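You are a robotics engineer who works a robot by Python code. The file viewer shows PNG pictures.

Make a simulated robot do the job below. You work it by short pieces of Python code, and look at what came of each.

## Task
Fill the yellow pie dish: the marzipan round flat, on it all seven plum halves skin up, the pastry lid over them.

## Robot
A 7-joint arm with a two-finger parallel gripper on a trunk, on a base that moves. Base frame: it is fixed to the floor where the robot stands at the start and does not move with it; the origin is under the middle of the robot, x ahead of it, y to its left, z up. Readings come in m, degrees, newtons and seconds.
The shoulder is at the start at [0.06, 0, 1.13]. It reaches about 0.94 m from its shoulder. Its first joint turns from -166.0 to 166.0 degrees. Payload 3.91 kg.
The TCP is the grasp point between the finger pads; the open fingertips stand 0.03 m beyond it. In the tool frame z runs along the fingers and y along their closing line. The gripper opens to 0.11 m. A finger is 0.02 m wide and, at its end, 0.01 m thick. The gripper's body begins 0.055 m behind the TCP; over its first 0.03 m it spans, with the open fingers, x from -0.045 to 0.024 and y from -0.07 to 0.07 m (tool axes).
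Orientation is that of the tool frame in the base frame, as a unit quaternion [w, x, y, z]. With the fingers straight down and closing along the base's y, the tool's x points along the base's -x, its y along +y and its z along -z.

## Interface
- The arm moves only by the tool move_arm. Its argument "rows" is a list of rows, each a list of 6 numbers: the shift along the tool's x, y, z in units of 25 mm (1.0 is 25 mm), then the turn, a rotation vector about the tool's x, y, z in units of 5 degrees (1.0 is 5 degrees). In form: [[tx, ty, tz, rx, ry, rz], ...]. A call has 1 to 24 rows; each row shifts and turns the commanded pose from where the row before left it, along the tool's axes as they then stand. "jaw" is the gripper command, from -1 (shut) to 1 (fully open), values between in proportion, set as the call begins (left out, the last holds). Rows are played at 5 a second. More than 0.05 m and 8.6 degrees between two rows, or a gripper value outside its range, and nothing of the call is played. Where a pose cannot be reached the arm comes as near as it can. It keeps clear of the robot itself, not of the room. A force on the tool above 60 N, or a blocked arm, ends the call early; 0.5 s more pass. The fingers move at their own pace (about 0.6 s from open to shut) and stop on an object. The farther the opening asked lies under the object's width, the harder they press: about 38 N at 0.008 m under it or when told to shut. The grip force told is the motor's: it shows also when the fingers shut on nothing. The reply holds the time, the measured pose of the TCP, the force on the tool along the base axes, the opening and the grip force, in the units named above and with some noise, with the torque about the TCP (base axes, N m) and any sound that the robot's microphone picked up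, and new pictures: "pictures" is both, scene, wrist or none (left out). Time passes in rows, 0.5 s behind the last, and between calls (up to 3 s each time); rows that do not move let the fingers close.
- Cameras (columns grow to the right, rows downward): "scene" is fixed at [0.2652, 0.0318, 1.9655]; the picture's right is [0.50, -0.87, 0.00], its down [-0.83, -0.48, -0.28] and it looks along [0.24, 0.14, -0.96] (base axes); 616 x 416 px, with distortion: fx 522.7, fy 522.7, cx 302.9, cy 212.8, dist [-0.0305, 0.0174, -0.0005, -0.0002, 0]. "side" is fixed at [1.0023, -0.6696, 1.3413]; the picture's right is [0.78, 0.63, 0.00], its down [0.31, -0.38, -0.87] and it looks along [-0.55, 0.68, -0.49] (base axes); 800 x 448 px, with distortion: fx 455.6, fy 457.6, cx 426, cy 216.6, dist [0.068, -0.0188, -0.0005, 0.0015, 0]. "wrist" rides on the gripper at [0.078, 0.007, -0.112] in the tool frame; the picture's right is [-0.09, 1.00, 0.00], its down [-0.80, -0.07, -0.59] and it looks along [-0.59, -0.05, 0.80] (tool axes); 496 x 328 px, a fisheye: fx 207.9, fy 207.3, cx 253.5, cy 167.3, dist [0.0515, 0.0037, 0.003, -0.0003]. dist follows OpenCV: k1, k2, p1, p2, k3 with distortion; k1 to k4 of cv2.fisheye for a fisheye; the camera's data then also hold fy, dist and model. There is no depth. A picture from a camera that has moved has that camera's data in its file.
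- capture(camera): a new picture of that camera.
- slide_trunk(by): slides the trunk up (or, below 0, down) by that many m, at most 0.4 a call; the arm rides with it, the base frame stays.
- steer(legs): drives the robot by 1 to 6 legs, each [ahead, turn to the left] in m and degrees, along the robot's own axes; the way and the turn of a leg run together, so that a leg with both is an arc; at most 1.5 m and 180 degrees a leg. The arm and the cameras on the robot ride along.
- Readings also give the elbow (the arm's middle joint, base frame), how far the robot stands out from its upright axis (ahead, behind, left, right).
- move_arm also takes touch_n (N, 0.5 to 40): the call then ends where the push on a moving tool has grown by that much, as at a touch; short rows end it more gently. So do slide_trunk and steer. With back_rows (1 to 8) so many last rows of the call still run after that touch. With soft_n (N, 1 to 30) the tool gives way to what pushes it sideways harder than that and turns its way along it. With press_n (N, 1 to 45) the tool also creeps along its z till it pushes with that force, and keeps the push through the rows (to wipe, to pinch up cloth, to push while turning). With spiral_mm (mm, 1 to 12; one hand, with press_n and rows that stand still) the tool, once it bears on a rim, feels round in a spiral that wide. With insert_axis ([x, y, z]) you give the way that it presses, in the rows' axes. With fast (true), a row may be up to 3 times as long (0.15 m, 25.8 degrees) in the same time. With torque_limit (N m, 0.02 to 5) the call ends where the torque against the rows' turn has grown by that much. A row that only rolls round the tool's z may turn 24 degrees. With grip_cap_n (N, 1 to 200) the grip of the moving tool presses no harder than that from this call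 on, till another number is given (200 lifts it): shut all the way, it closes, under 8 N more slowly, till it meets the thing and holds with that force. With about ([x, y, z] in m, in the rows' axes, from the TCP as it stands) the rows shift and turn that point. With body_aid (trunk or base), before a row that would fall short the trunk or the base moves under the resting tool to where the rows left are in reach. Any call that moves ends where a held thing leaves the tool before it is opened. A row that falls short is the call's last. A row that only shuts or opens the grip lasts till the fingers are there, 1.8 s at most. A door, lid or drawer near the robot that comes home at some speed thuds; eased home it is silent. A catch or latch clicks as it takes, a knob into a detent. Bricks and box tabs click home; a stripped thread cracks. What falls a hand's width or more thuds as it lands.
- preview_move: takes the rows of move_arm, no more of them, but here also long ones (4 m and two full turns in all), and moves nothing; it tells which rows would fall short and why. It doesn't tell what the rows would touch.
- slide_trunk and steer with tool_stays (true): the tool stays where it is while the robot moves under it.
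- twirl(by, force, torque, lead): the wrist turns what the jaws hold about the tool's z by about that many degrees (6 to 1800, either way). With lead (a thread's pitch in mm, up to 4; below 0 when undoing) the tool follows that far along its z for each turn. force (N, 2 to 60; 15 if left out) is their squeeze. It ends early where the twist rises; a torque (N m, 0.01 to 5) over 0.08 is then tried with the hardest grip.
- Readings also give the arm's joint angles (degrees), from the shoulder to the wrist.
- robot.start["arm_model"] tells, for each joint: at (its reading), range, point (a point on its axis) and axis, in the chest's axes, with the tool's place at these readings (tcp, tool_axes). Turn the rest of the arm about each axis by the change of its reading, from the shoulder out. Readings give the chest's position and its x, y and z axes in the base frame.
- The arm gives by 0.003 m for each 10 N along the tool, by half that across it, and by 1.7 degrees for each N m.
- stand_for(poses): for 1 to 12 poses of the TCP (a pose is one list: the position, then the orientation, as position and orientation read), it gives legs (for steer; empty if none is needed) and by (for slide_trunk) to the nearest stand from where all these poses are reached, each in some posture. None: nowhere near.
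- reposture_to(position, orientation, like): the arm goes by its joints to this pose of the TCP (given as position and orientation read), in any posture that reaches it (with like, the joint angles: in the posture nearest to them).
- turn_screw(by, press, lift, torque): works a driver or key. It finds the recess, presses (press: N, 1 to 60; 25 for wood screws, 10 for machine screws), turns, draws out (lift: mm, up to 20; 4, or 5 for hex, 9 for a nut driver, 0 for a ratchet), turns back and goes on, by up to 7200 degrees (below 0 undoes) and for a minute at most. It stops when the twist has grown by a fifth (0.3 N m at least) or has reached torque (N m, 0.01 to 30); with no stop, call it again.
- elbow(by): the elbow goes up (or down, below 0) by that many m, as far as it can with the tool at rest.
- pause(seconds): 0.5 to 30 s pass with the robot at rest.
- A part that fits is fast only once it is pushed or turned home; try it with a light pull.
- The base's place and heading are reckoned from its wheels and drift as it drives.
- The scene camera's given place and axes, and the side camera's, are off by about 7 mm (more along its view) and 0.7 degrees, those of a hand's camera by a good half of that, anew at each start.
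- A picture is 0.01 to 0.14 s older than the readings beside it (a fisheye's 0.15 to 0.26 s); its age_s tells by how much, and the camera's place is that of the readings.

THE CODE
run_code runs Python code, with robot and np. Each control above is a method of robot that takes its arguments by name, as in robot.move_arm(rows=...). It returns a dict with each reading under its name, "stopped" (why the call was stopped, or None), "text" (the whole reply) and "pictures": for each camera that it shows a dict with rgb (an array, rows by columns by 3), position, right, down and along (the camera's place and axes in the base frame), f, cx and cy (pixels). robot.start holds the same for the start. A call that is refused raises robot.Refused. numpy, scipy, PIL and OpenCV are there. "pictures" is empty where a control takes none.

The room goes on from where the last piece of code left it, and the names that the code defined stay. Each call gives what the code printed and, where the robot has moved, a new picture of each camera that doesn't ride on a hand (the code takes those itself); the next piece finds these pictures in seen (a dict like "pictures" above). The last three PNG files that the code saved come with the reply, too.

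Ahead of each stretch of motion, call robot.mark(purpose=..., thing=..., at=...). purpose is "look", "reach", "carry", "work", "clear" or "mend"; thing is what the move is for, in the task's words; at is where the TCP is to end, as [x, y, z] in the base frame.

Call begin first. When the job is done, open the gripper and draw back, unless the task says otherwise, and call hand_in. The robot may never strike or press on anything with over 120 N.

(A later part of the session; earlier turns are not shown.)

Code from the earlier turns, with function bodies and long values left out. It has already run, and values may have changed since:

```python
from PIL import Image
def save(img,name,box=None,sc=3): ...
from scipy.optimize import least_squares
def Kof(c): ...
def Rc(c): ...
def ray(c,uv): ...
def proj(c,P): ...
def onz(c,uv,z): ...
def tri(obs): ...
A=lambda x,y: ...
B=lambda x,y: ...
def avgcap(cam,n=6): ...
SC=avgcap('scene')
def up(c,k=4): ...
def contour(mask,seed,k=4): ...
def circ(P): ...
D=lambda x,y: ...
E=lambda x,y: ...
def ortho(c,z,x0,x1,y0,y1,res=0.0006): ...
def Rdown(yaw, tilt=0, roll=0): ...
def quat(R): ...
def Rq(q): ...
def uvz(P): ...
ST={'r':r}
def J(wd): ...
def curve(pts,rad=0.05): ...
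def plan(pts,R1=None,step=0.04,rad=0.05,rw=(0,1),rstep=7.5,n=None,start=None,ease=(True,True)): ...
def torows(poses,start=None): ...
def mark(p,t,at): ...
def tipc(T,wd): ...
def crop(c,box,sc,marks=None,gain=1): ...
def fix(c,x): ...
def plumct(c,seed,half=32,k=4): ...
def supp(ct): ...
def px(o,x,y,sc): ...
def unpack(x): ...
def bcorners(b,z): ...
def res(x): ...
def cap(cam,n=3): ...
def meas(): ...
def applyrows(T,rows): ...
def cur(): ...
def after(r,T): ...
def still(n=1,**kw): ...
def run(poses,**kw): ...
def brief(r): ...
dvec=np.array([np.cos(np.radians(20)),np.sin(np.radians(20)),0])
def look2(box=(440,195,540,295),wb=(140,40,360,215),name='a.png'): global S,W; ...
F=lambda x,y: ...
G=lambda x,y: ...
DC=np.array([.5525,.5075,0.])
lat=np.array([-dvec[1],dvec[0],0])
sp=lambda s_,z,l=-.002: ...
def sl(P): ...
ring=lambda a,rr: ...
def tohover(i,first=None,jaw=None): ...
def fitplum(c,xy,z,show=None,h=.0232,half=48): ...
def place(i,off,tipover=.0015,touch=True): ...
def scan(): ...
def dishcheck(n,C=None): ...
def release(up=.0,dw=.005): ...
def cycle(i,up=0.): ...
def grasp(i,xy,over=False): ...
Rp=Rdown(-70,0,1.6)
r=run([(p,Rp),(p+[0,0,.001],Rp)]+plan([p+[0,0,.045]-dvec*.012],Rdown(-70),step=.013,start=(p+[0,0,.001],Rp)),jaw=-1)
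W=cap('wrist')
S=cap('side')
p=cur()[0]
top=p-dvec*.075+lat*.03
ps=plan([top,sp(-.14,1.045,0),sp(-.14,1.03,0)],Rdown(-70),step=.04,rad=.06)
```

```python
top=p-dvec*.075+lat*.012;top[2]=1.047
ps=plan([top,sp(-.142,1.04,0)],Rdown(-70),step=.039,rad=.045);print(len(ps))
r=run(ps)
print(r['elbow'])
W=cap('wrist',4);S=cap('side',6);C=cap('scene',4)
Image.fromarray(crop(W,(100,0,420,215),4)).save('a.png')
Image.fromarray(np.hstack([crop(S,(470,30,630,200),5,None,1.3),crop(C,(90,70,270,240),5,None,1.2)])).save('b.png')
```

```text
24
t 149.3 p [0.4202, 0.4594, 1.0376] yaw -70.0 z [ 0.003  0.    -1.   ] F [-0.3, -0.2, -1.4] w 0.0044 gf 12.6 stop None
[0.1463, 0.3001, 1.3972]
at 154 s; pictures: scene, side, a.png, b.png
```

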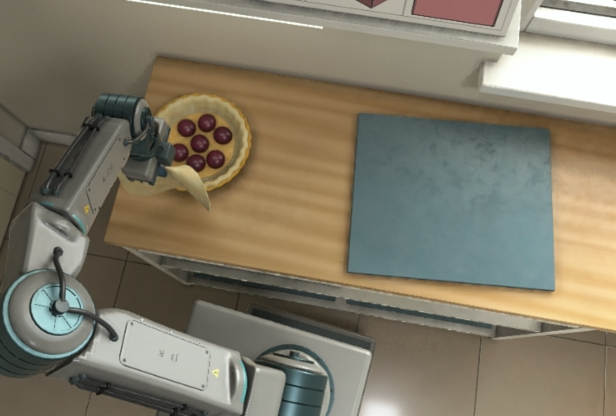

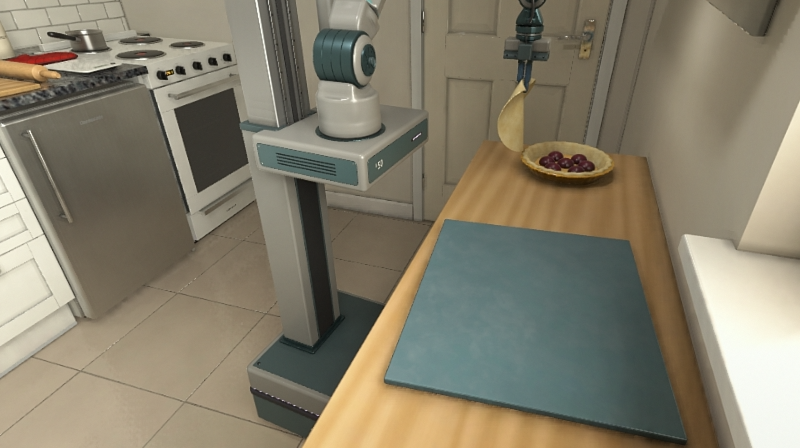

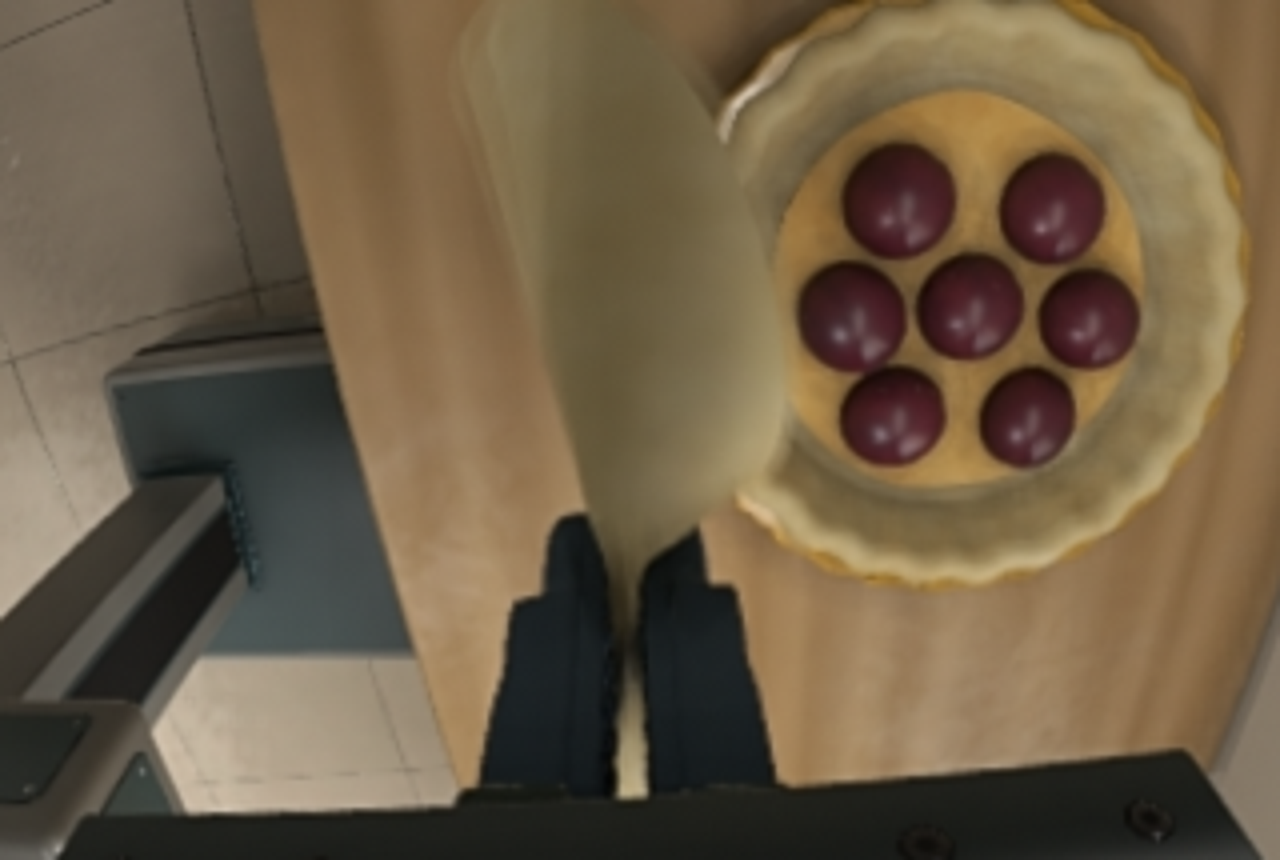

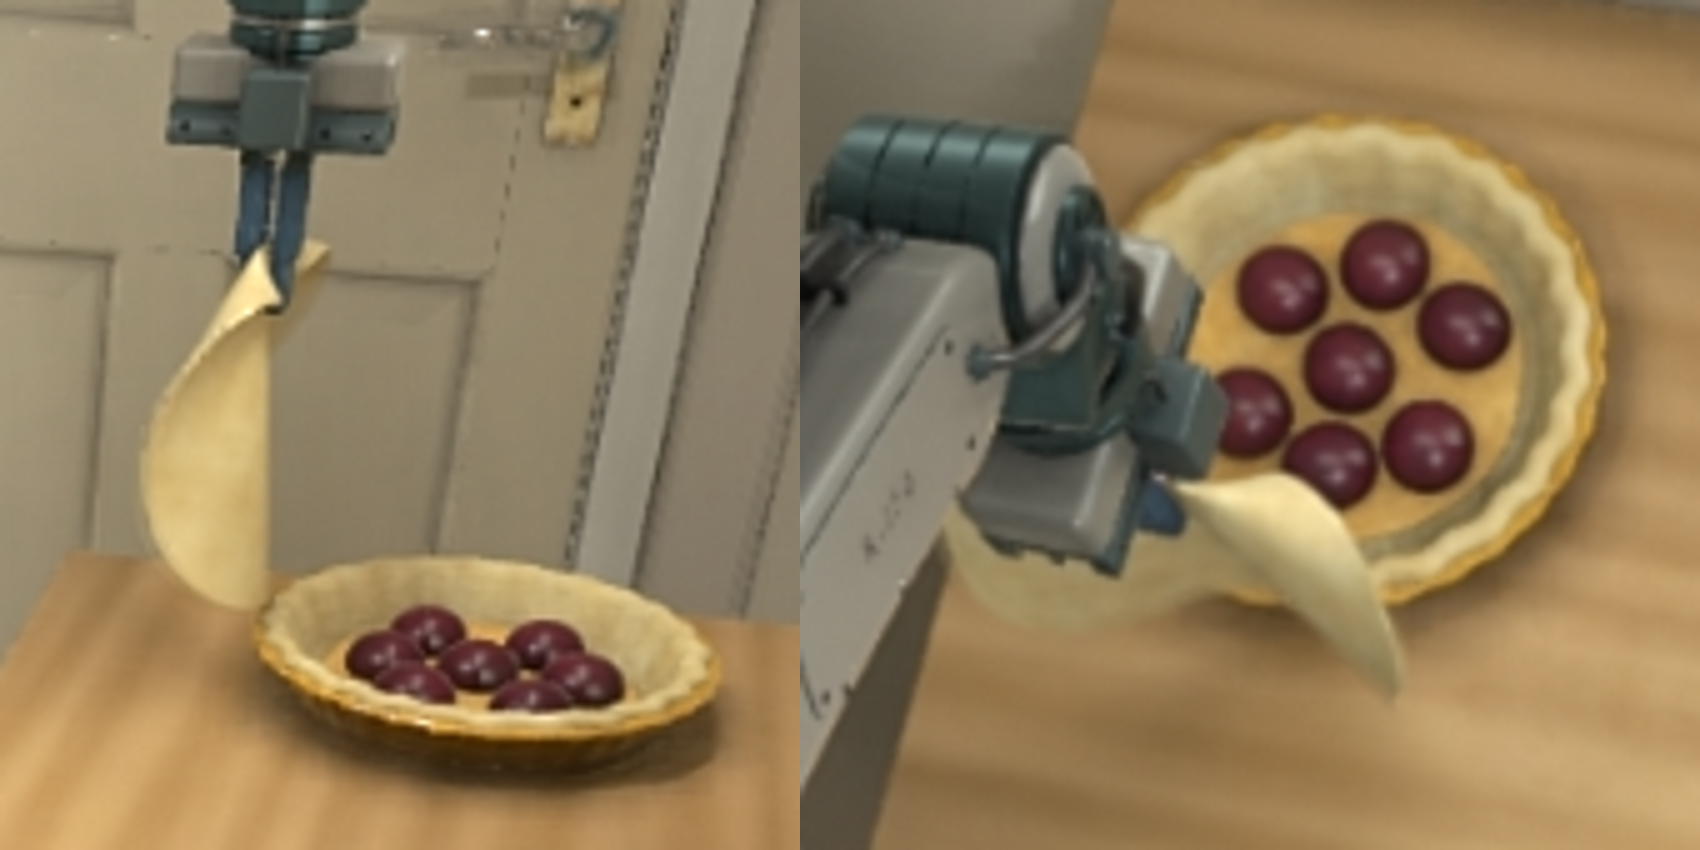

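```python
W=cap('wrist',3);S=cap('side',6);C=cap('scene',4);T=meas()
def onl(c,uv,l=0):
    d_=ray(c,uv);t=(l-(c['position']-DC)@lat)/(d_@lat);return sl(c['position']+t*d_)[0]
ms=np.array([proj(S,sp(s_,z,0)) for s_ in (-.16,-.14,-.12,-.10) for z in (.82,.84,.86,.88,.92,.96,1.0)])
Image.fromarray(np.hstack([crop(S,(485,70,575,185),8,ms,1.3),np.pad(crop(W,(170,0,350,180),5,None,1.3),((0,20),(0,0),(0,0)))])).save('a.png')
print(sl(T[0]))
```

```text
[[-0.1408  0.0001  1.0376]]
at 154 s; pictures: a.png
```

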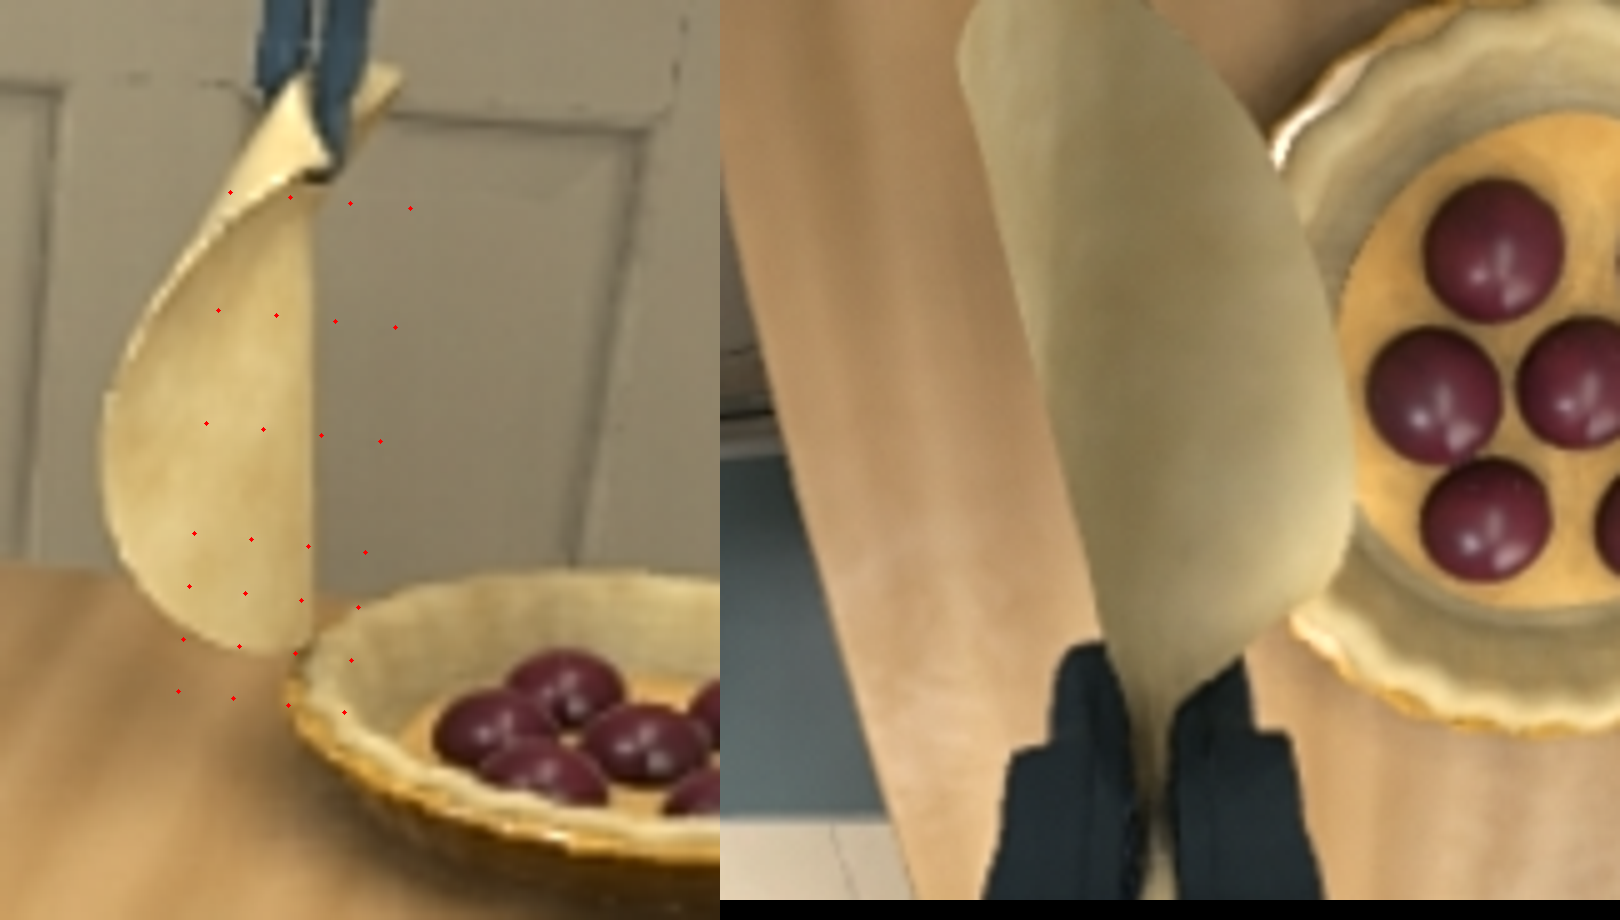

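```python
ps=plan([sp(-.158,1.008,0),sp(-.12,1.002,0),sp(-.06,.985,0),sp(-.016,.945,0),sp(.012,.907,0)],Rdown(-70),step=.014,rad=.02);print(len(ps))
r=run(ps)
def looklid():
    global W,S,C
    W=cap('wrist',4);S=cap('side',6);C=cap('scene',4)
    Image.fromarray(crop(W,(50,0,430,215),4)).save('a.png')
    Image.fromarray(np.hstack([crop(S,(505,90,625,195),8,None,1.3),crop(C,(130,80,270,220),6,None,1.2)])).save('b.png')
looklid()
```

```text
19
t 158.4 p [0.5646, 0.5116, 0.9046] yaw -70.2 z [-0.     0.003 -1.   ] F [-0.8, 0.0, 0.1] w 0.0044 gf 12.5 stop None
at 159 s; pictures: scene, side, a.png, b.png
```

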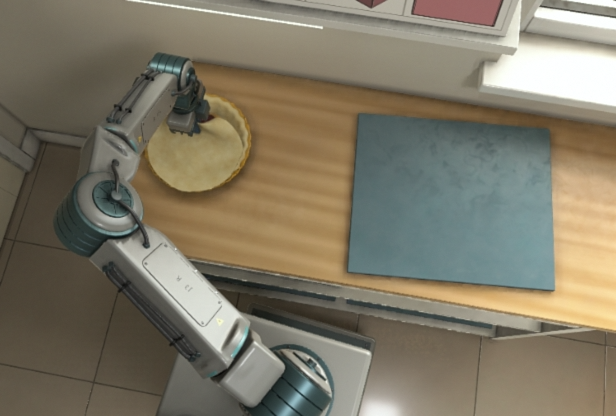

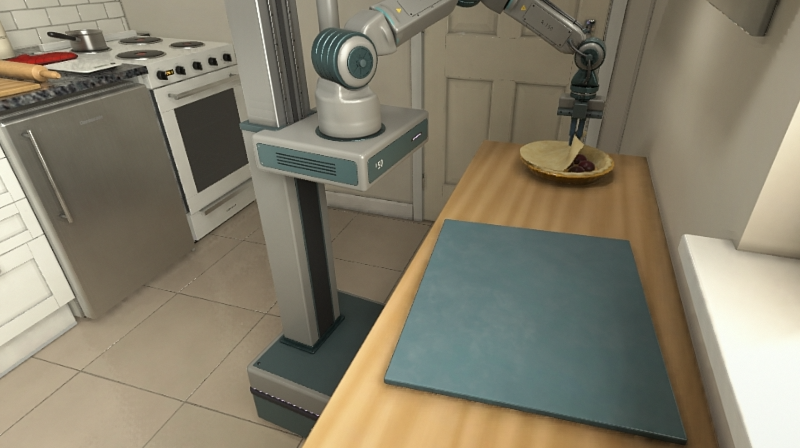

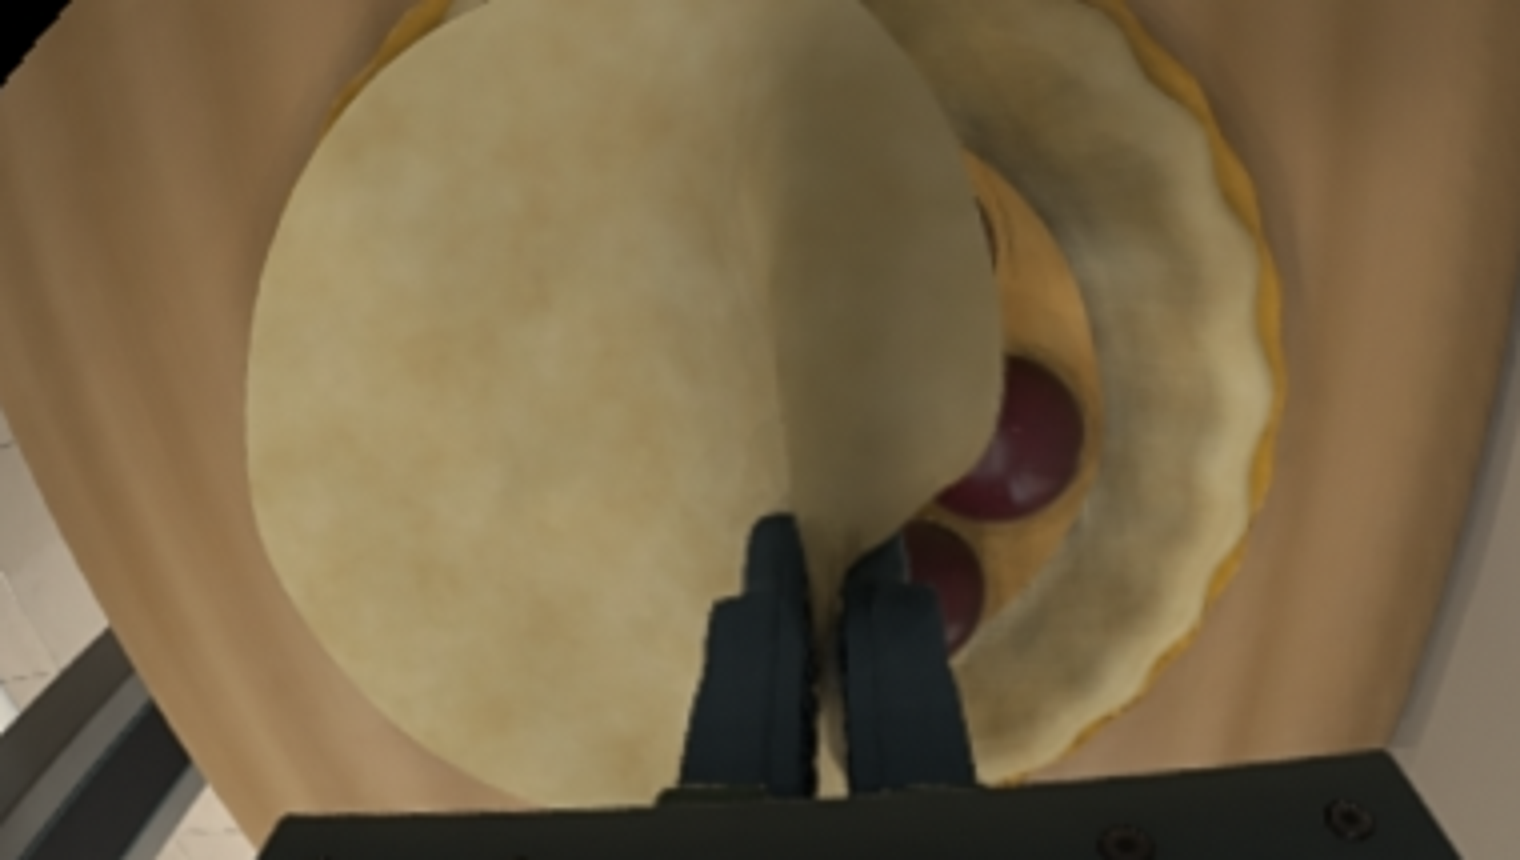

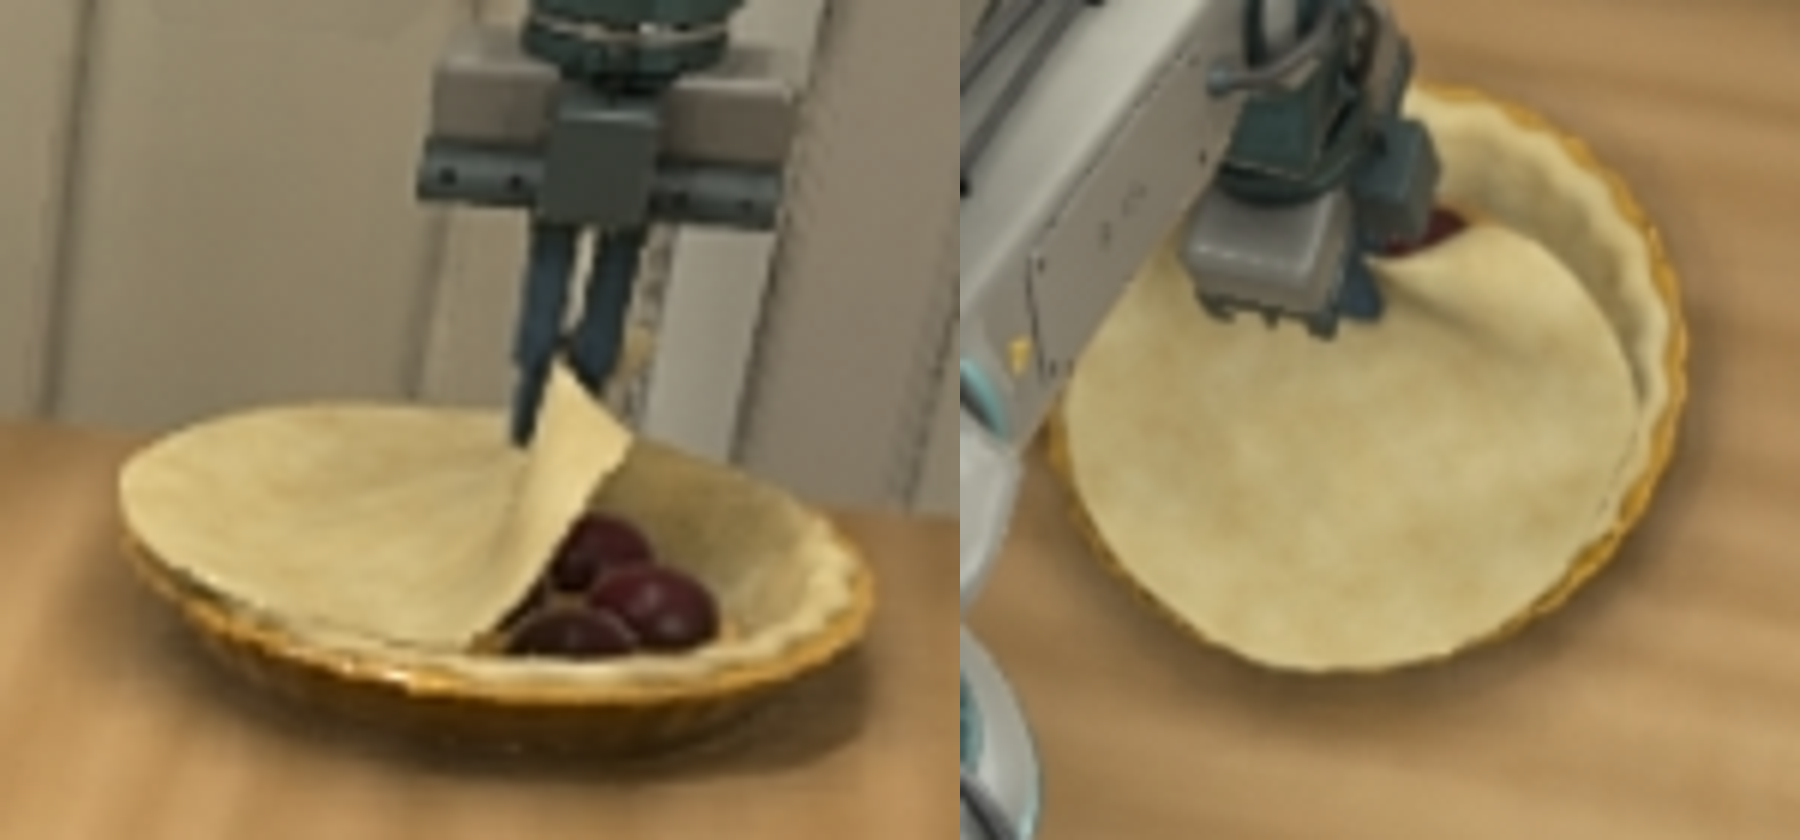

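```python
Fw=lambda x,y:px((50,0),x,y,4);Fc=lambda x,y:px((130,80),x-960,y,6);Fs=lambda x,y:px((505,90),x,y,8)
ew=np.array([Fw(*p) for p in [(480,4),(390,62),(320,140),(270,240),(247,360),(248,470),(275,575),(340,675),(440,760),(530,803)]])
ec=np.array([Fc(*p) for p in [(1066,400),(1078,480),(1120,555),(1190,628),(1260,663),(1340,671),(1440,655),(1520,615),(1590,545),(1637,440)]])
es=np.array([Fs(*p) for p in [(400,405),(300,404),(200,420),(140,452),(120,490),(140,545),(200,580),(300,620),(400,645)]])
for z in (.84,.845,.85):
    for nm,c,e in (('w',W,ew),('c',C,ec),('s',S,es)):
        P=sl(onz(c,e,z));cc,rr=circ(P);o=least_squares(lambda x:np.linalg.norm(P[:,:2]-x,axis=1)-.1112,cc);print(z,nm,cc,round(rr,4),o.x,P[:,0].min().round(4))
print(sl(meas()[0]))
```

```text
0.84 w [-0.0145 -0.0051] 0.1158 [-0.02   -0.0038] -0.1319
0.84 c [-0.0124  0.0005] 0.111 [-0.0121  0.0005] -0.1243
0.84 s [-0.0141  0.0129] 0.1135 [-0.017   0.0126] -0.1256
0.845 w [-0.0134 -0.0029] 0.1124 [-0.0149 -0.0025] -0.1275
0.845 c [-0.0143 -0.0011] 0.1105 [-0.0133 -0.001 ] -0.1256
0.845 s [-0.0137  0.0002] 0.1124 [-0.0152 -0.    ] -0.1241
0.85 w [-0.0124 -0.0006] 0.1091 [-0.0097 -0.0012] -0.123
0.85 c [-0.0161 -0.0026] 0.11 [-0.0146 -0.0025] -0.127
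0.85 s [-0.0133 -0.0126] 0.1112 [-0.0133 -0.0126] -0.1226
[[ 0.0128 -0.0003  0.9046]]
at 159 s; pictures: none, as the robot has not moved
```

```python
r=run(plan([sp(.034,.896,.0005),sp(.042,.882,.001)],Rdown(-70),step=.009,rad=.01))
looklid()
```

```text
t 160.6 p [0.5925, 0.5232, 0.8807] yaw -70.0 z [ 0.002  0.003 -1.   ] F [-1.2, -0.2, 0.3] w 0.0044 gf 12.4 stop None
at 161 s; pictures: scene, side, a.png, b.png
```

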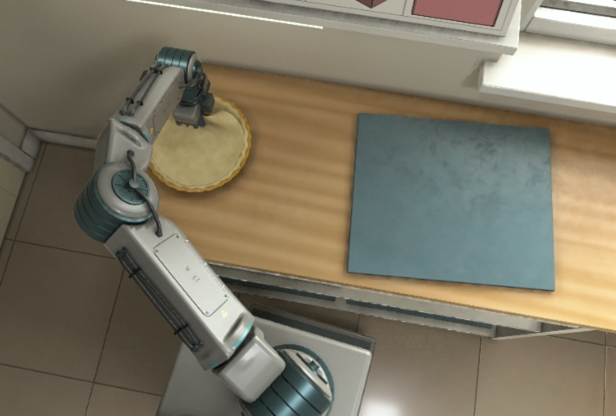

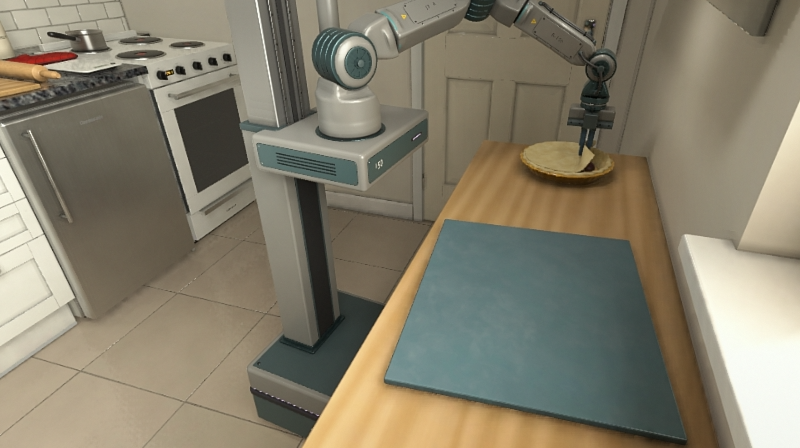

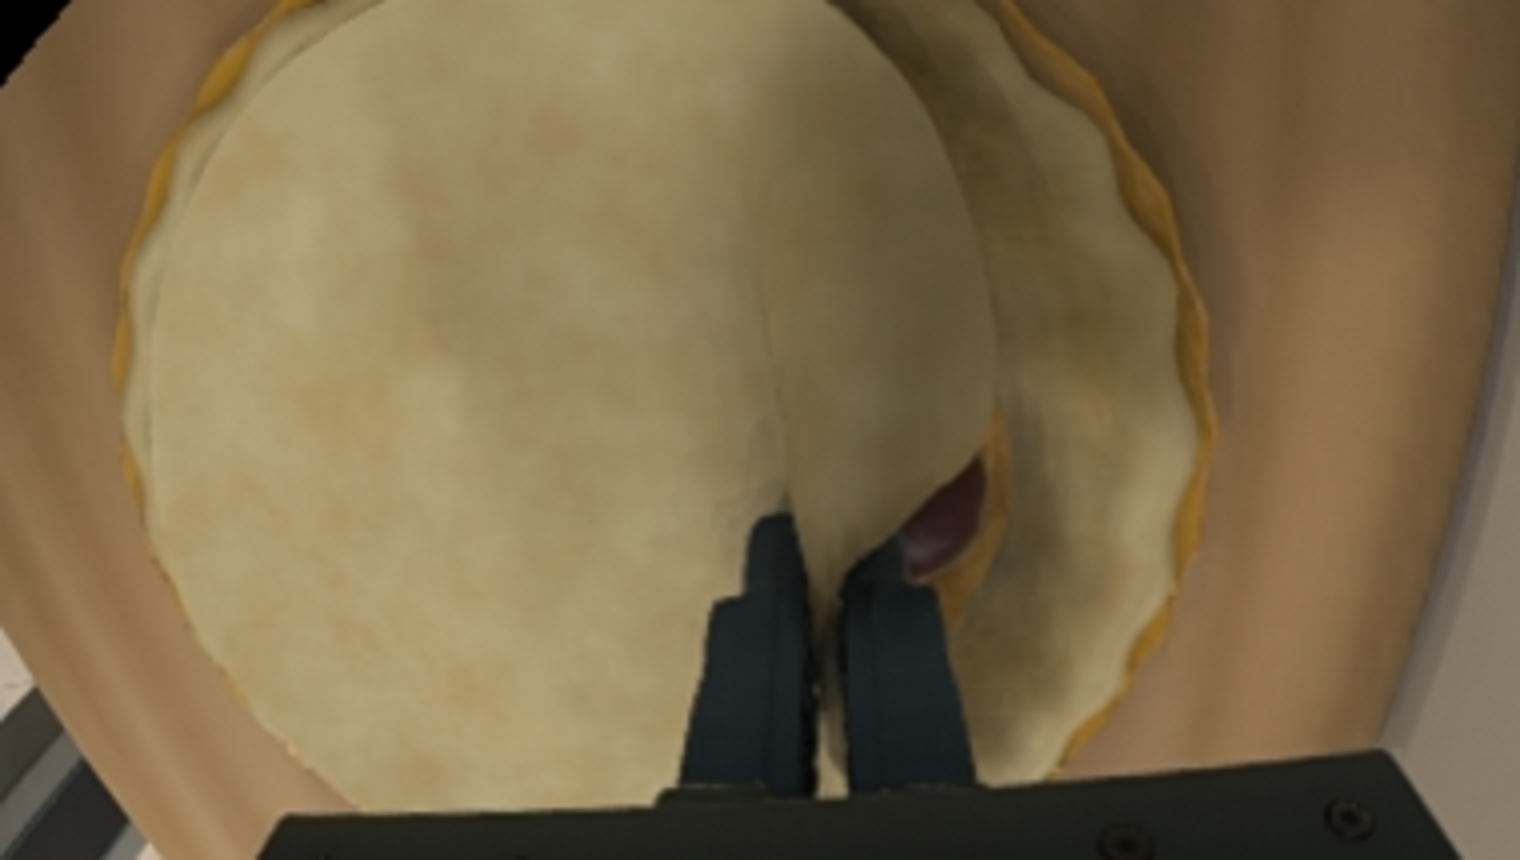

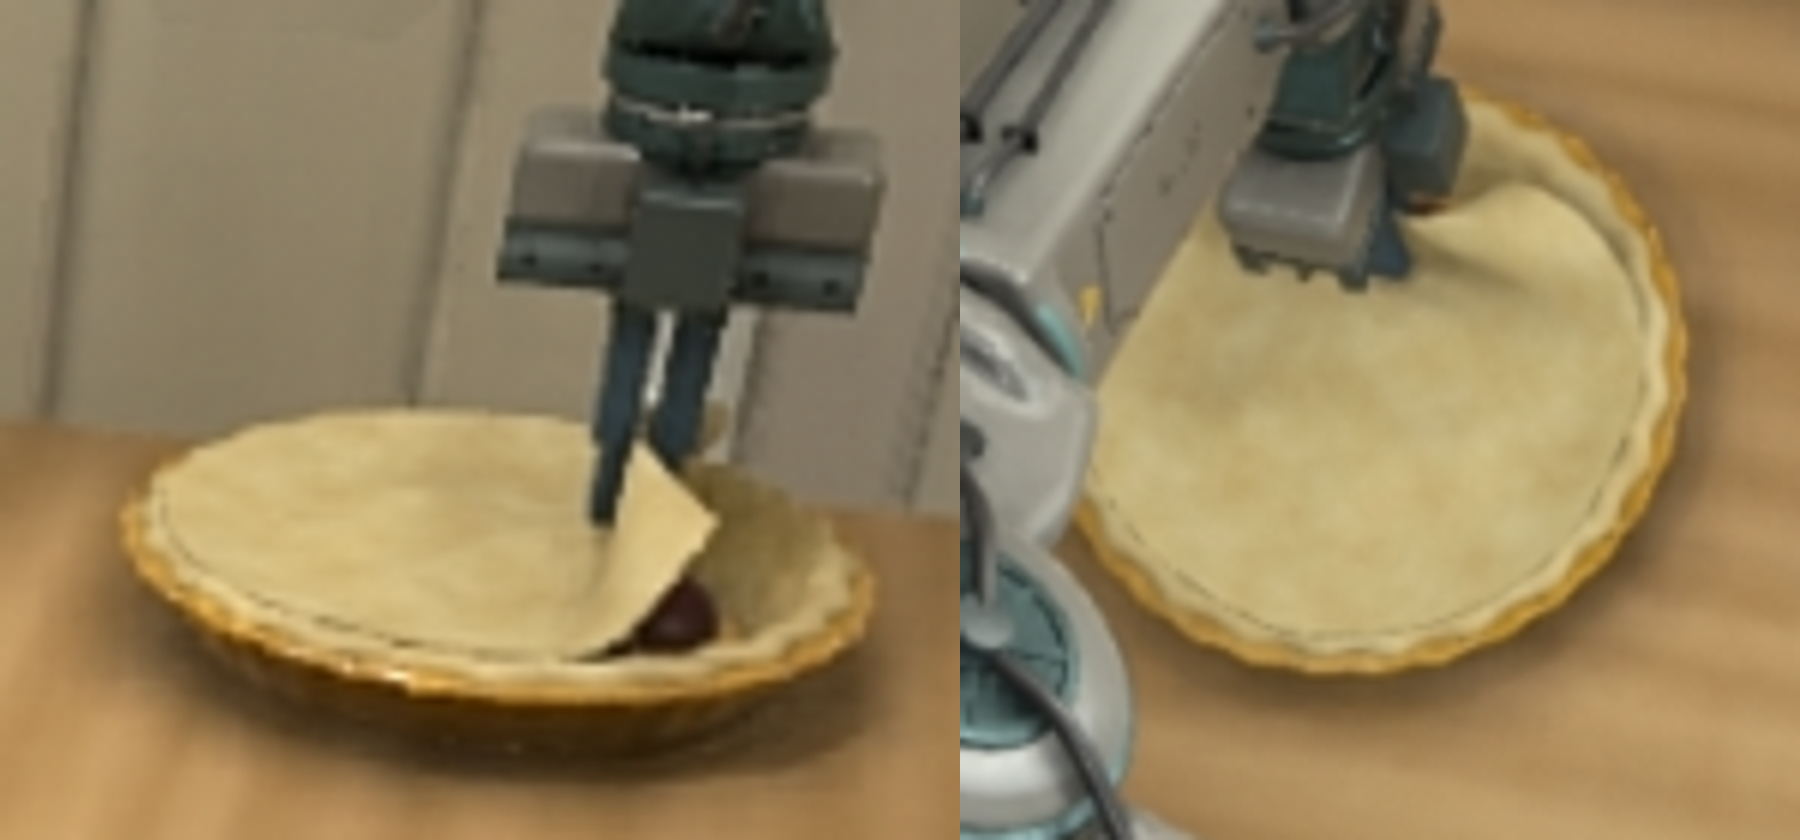

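```python
ec=np.array([Fc(*p) for p in [(1100,490),(1140,548),(1190,590),(1260,627),(1330,637),(1420,628),(1500,595),(1570,540),(1620,450),(1645,350)]])
P=sl(onz(C,ec,.843));o=least_squares(lambda x:np.linalg.norm(P[:,:2]-x,axis=1)-.1112,[0,0]);print(o.x,circ(P))
R=Rdown(-70)
mark('clear','pastry lid',sp(.04,.94,0))
a=sp(.056,.886,.001)
r=run([(sp(.045,.882,.001),R),(sp(.052,.883,.001),R),(a,R)]+plan([sp(.056,.915,.001),sp(.04,.94,0)],R,start=(a,R),step=.02,rad=.02,ease=(False,True)),jaw=J(.085))
looklid()
```

```text
[0.0006 0.0022] (array([-0.0024,  0.0009]), np.float64(0.10861419231287046))
t 162.4 p [0.5926, 0.5219, 0.9392] yaw -70.0 z [ 0.002  0.003 -1.   ] F [-0.1, -0.3, 0.0] w 0.0844 gf 0.0 stop None
at 162 s; pictures: scene, side, a.png, b.png
```

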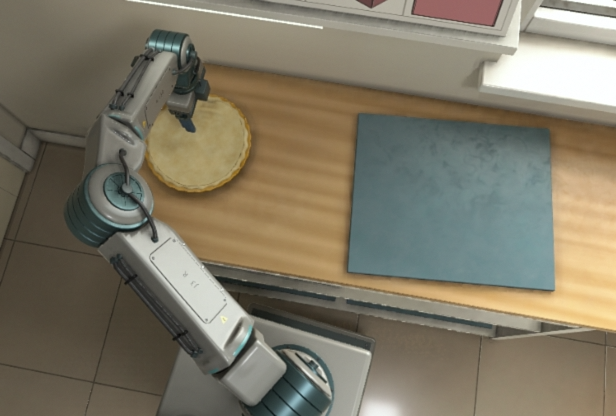

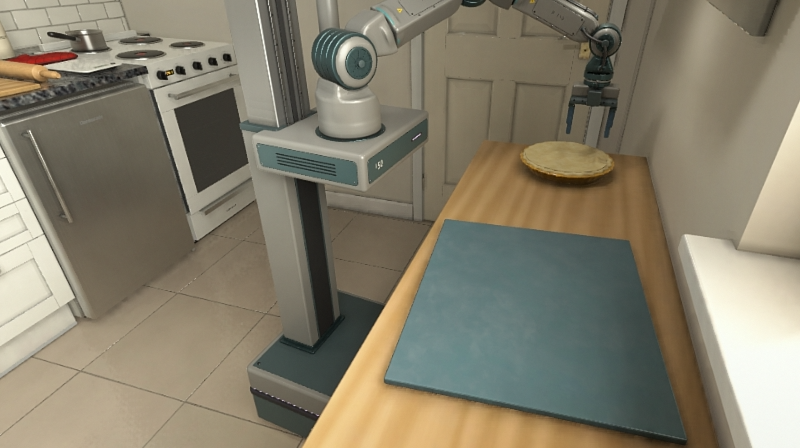

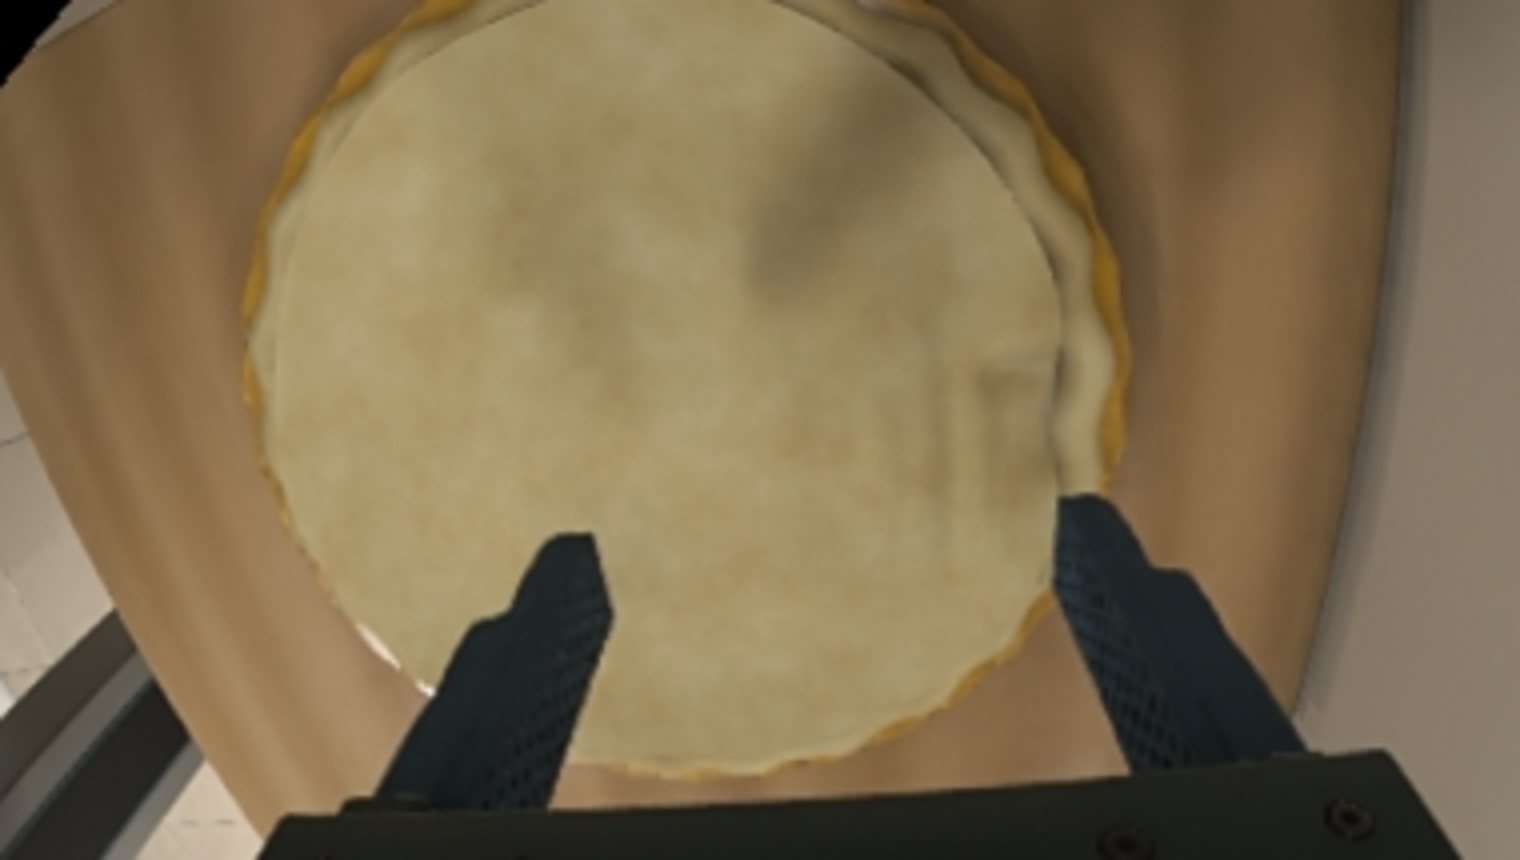

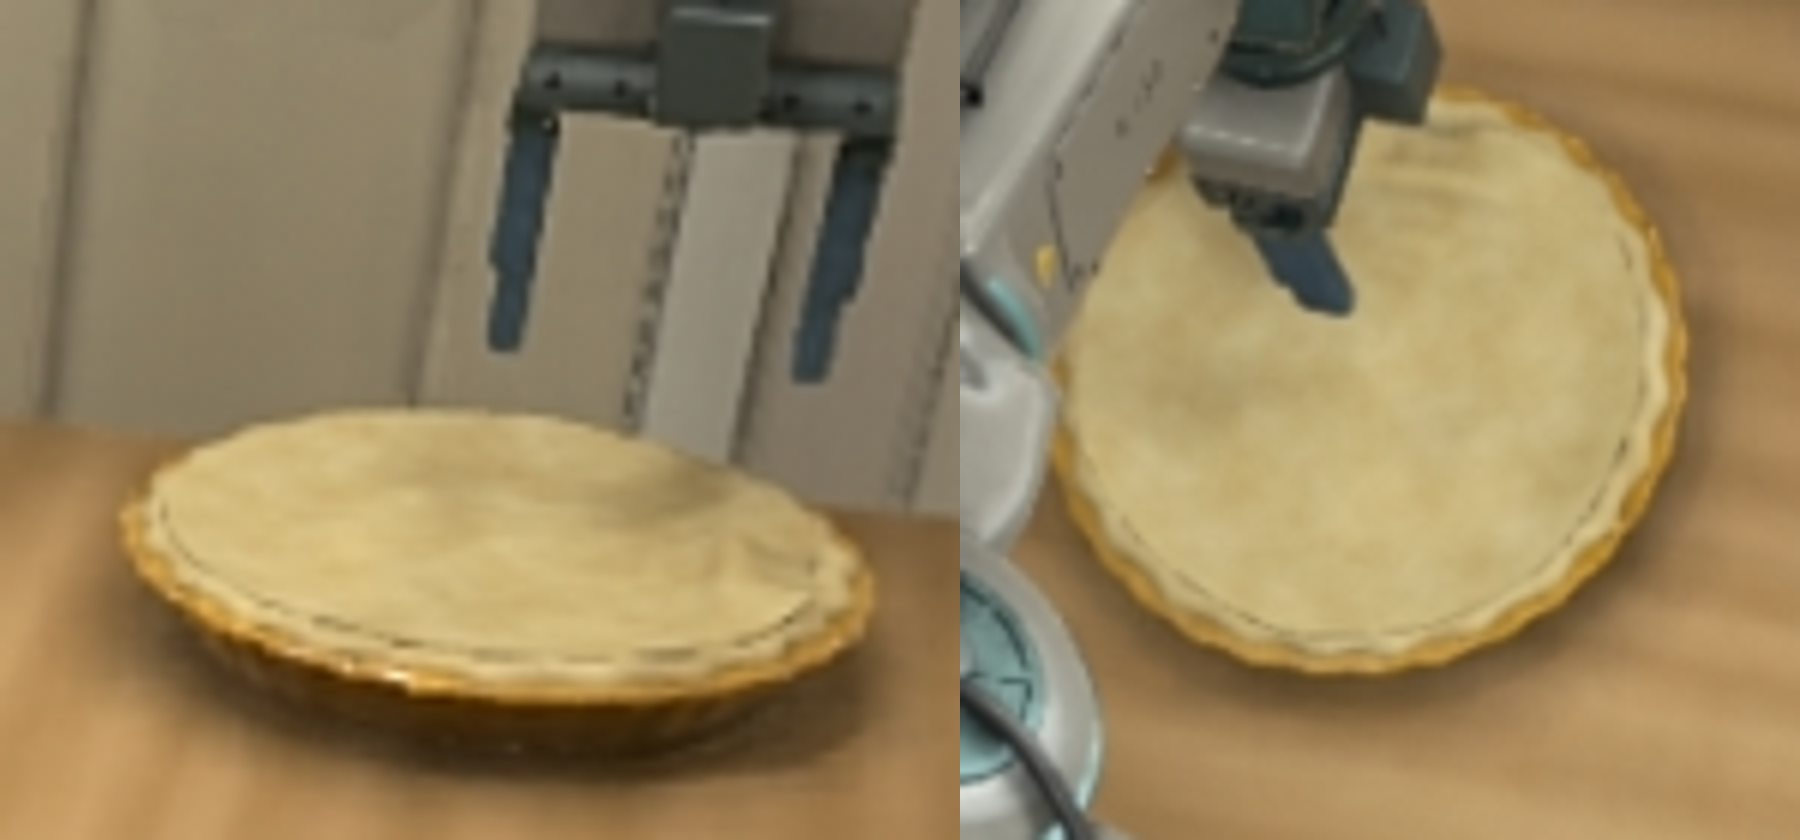

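```python
e=np.array([.50,.24,1.04])
mark('clear','yellow pie dish',e)
r=run(plan([cur()[0]+[-.02,-.04,.07],e],Rdown(-60),step=.045,rad=.06),jaw=1)
C=cap('scene',6);S=cap('side',6)
Image.fromarray(np.hstack([crop(S,(505,110,625,195),8,None,1.3),np.pad(crop(C,(135,85,265,198),6,None,1.2),((0,2),(0,0),(0,0)))])).save('b.png')
dishcheck(0,C)
save(np.clip(np.abs(C['rgb']-SC['rgb']).max(2)*3,0,255),'a.png',None,2)
```

```text
t 164.9 p [0.5004, 0.2392, 1.0369] yaw -59.9 z [-0.001  0.003 -1.   ] F [-0.1, 0.9, -0.3] w 0.1099 gf 0.0 stop None
dish shift px 1 0 0.06
at 165 s; pictures: scene, side, b.png, a.png
```

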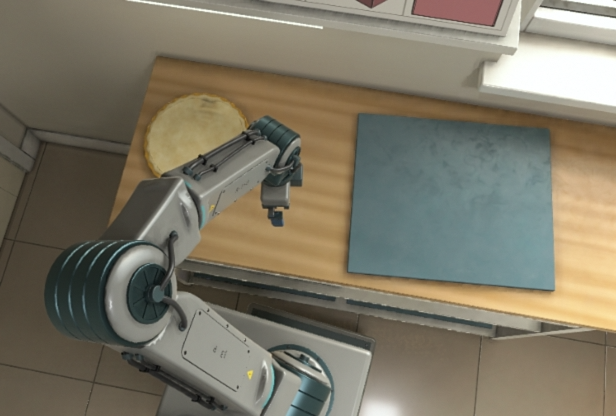

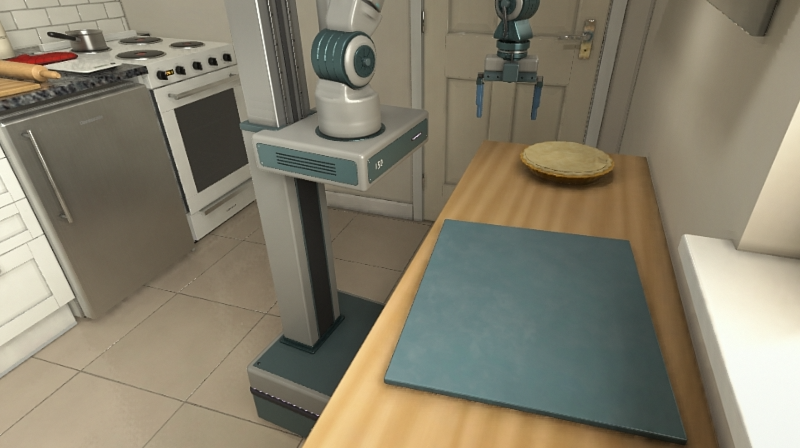

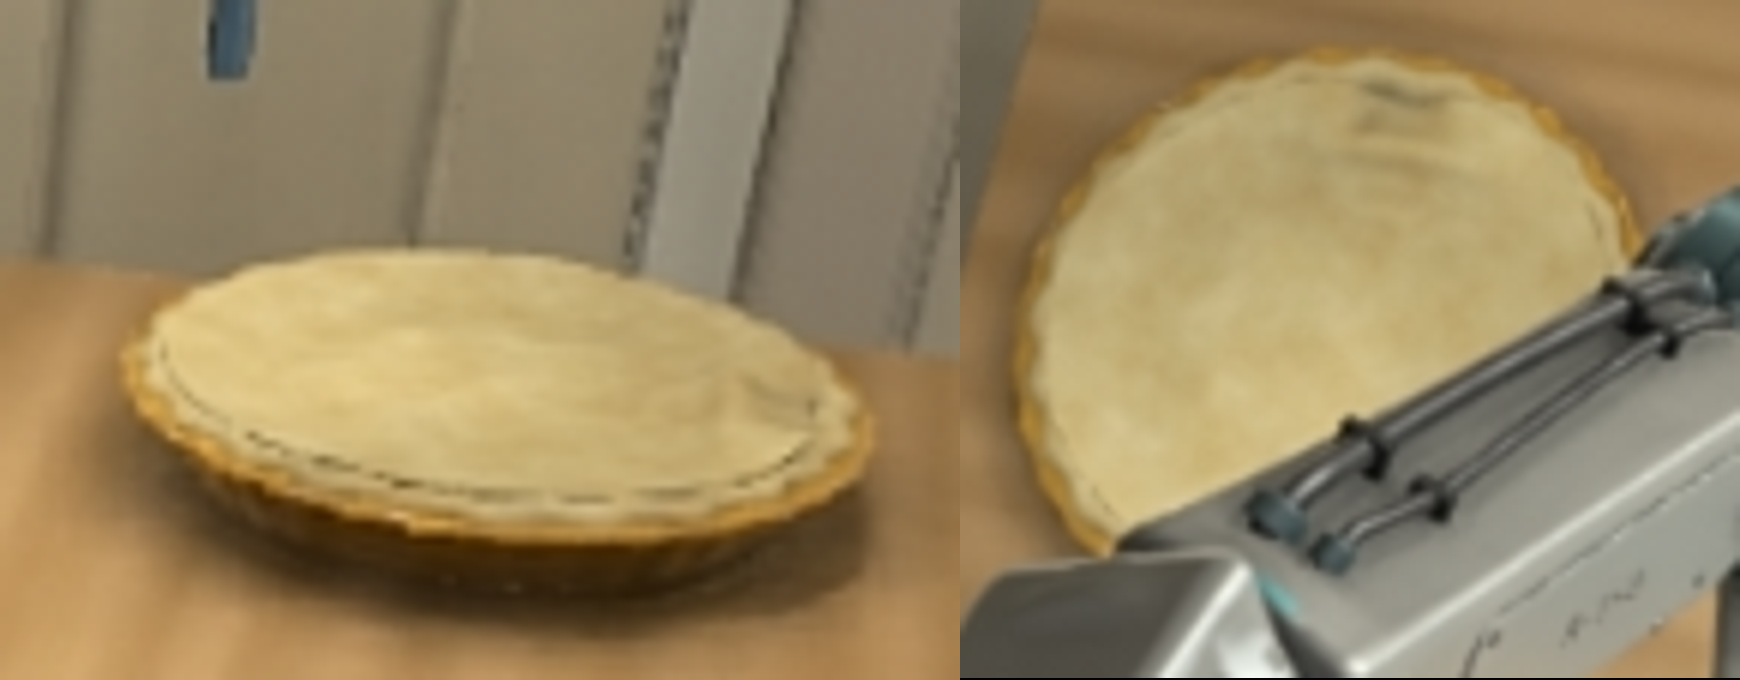

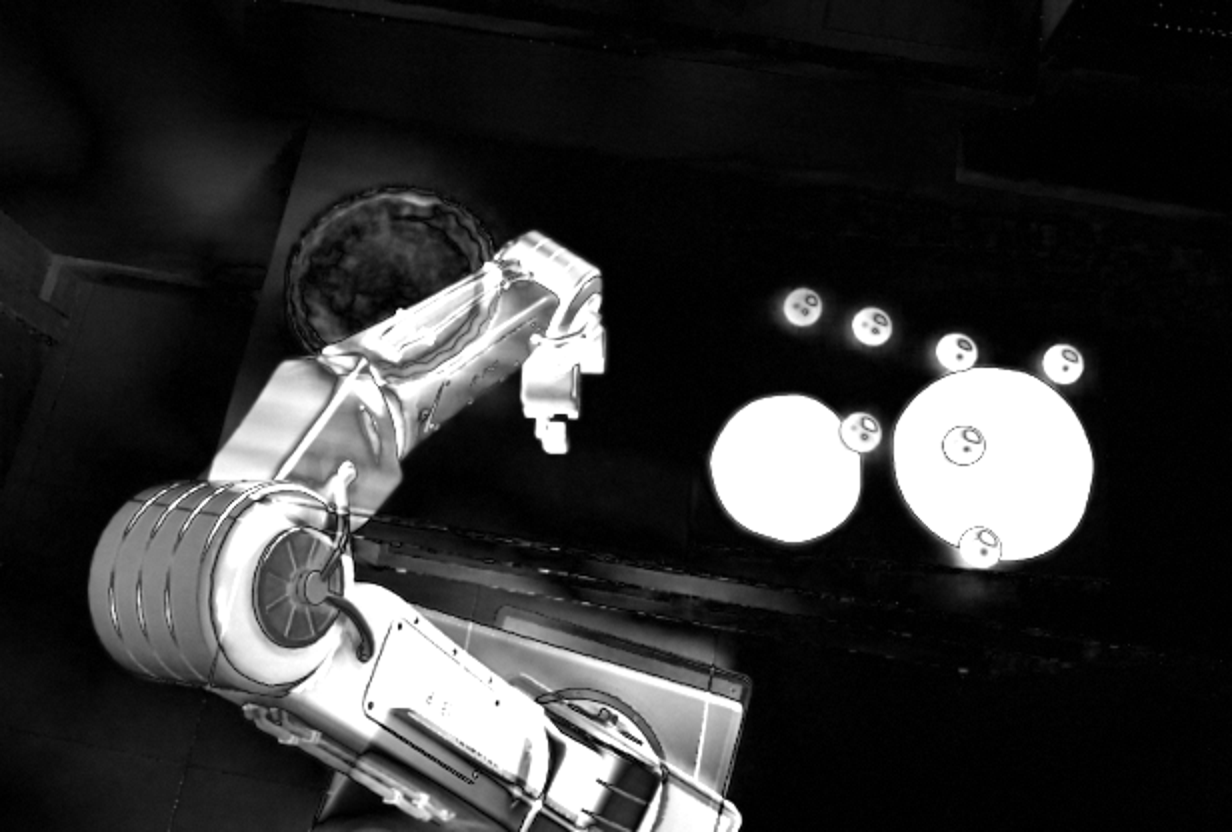

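Request:
hand_in()

```text
Handed in.
```

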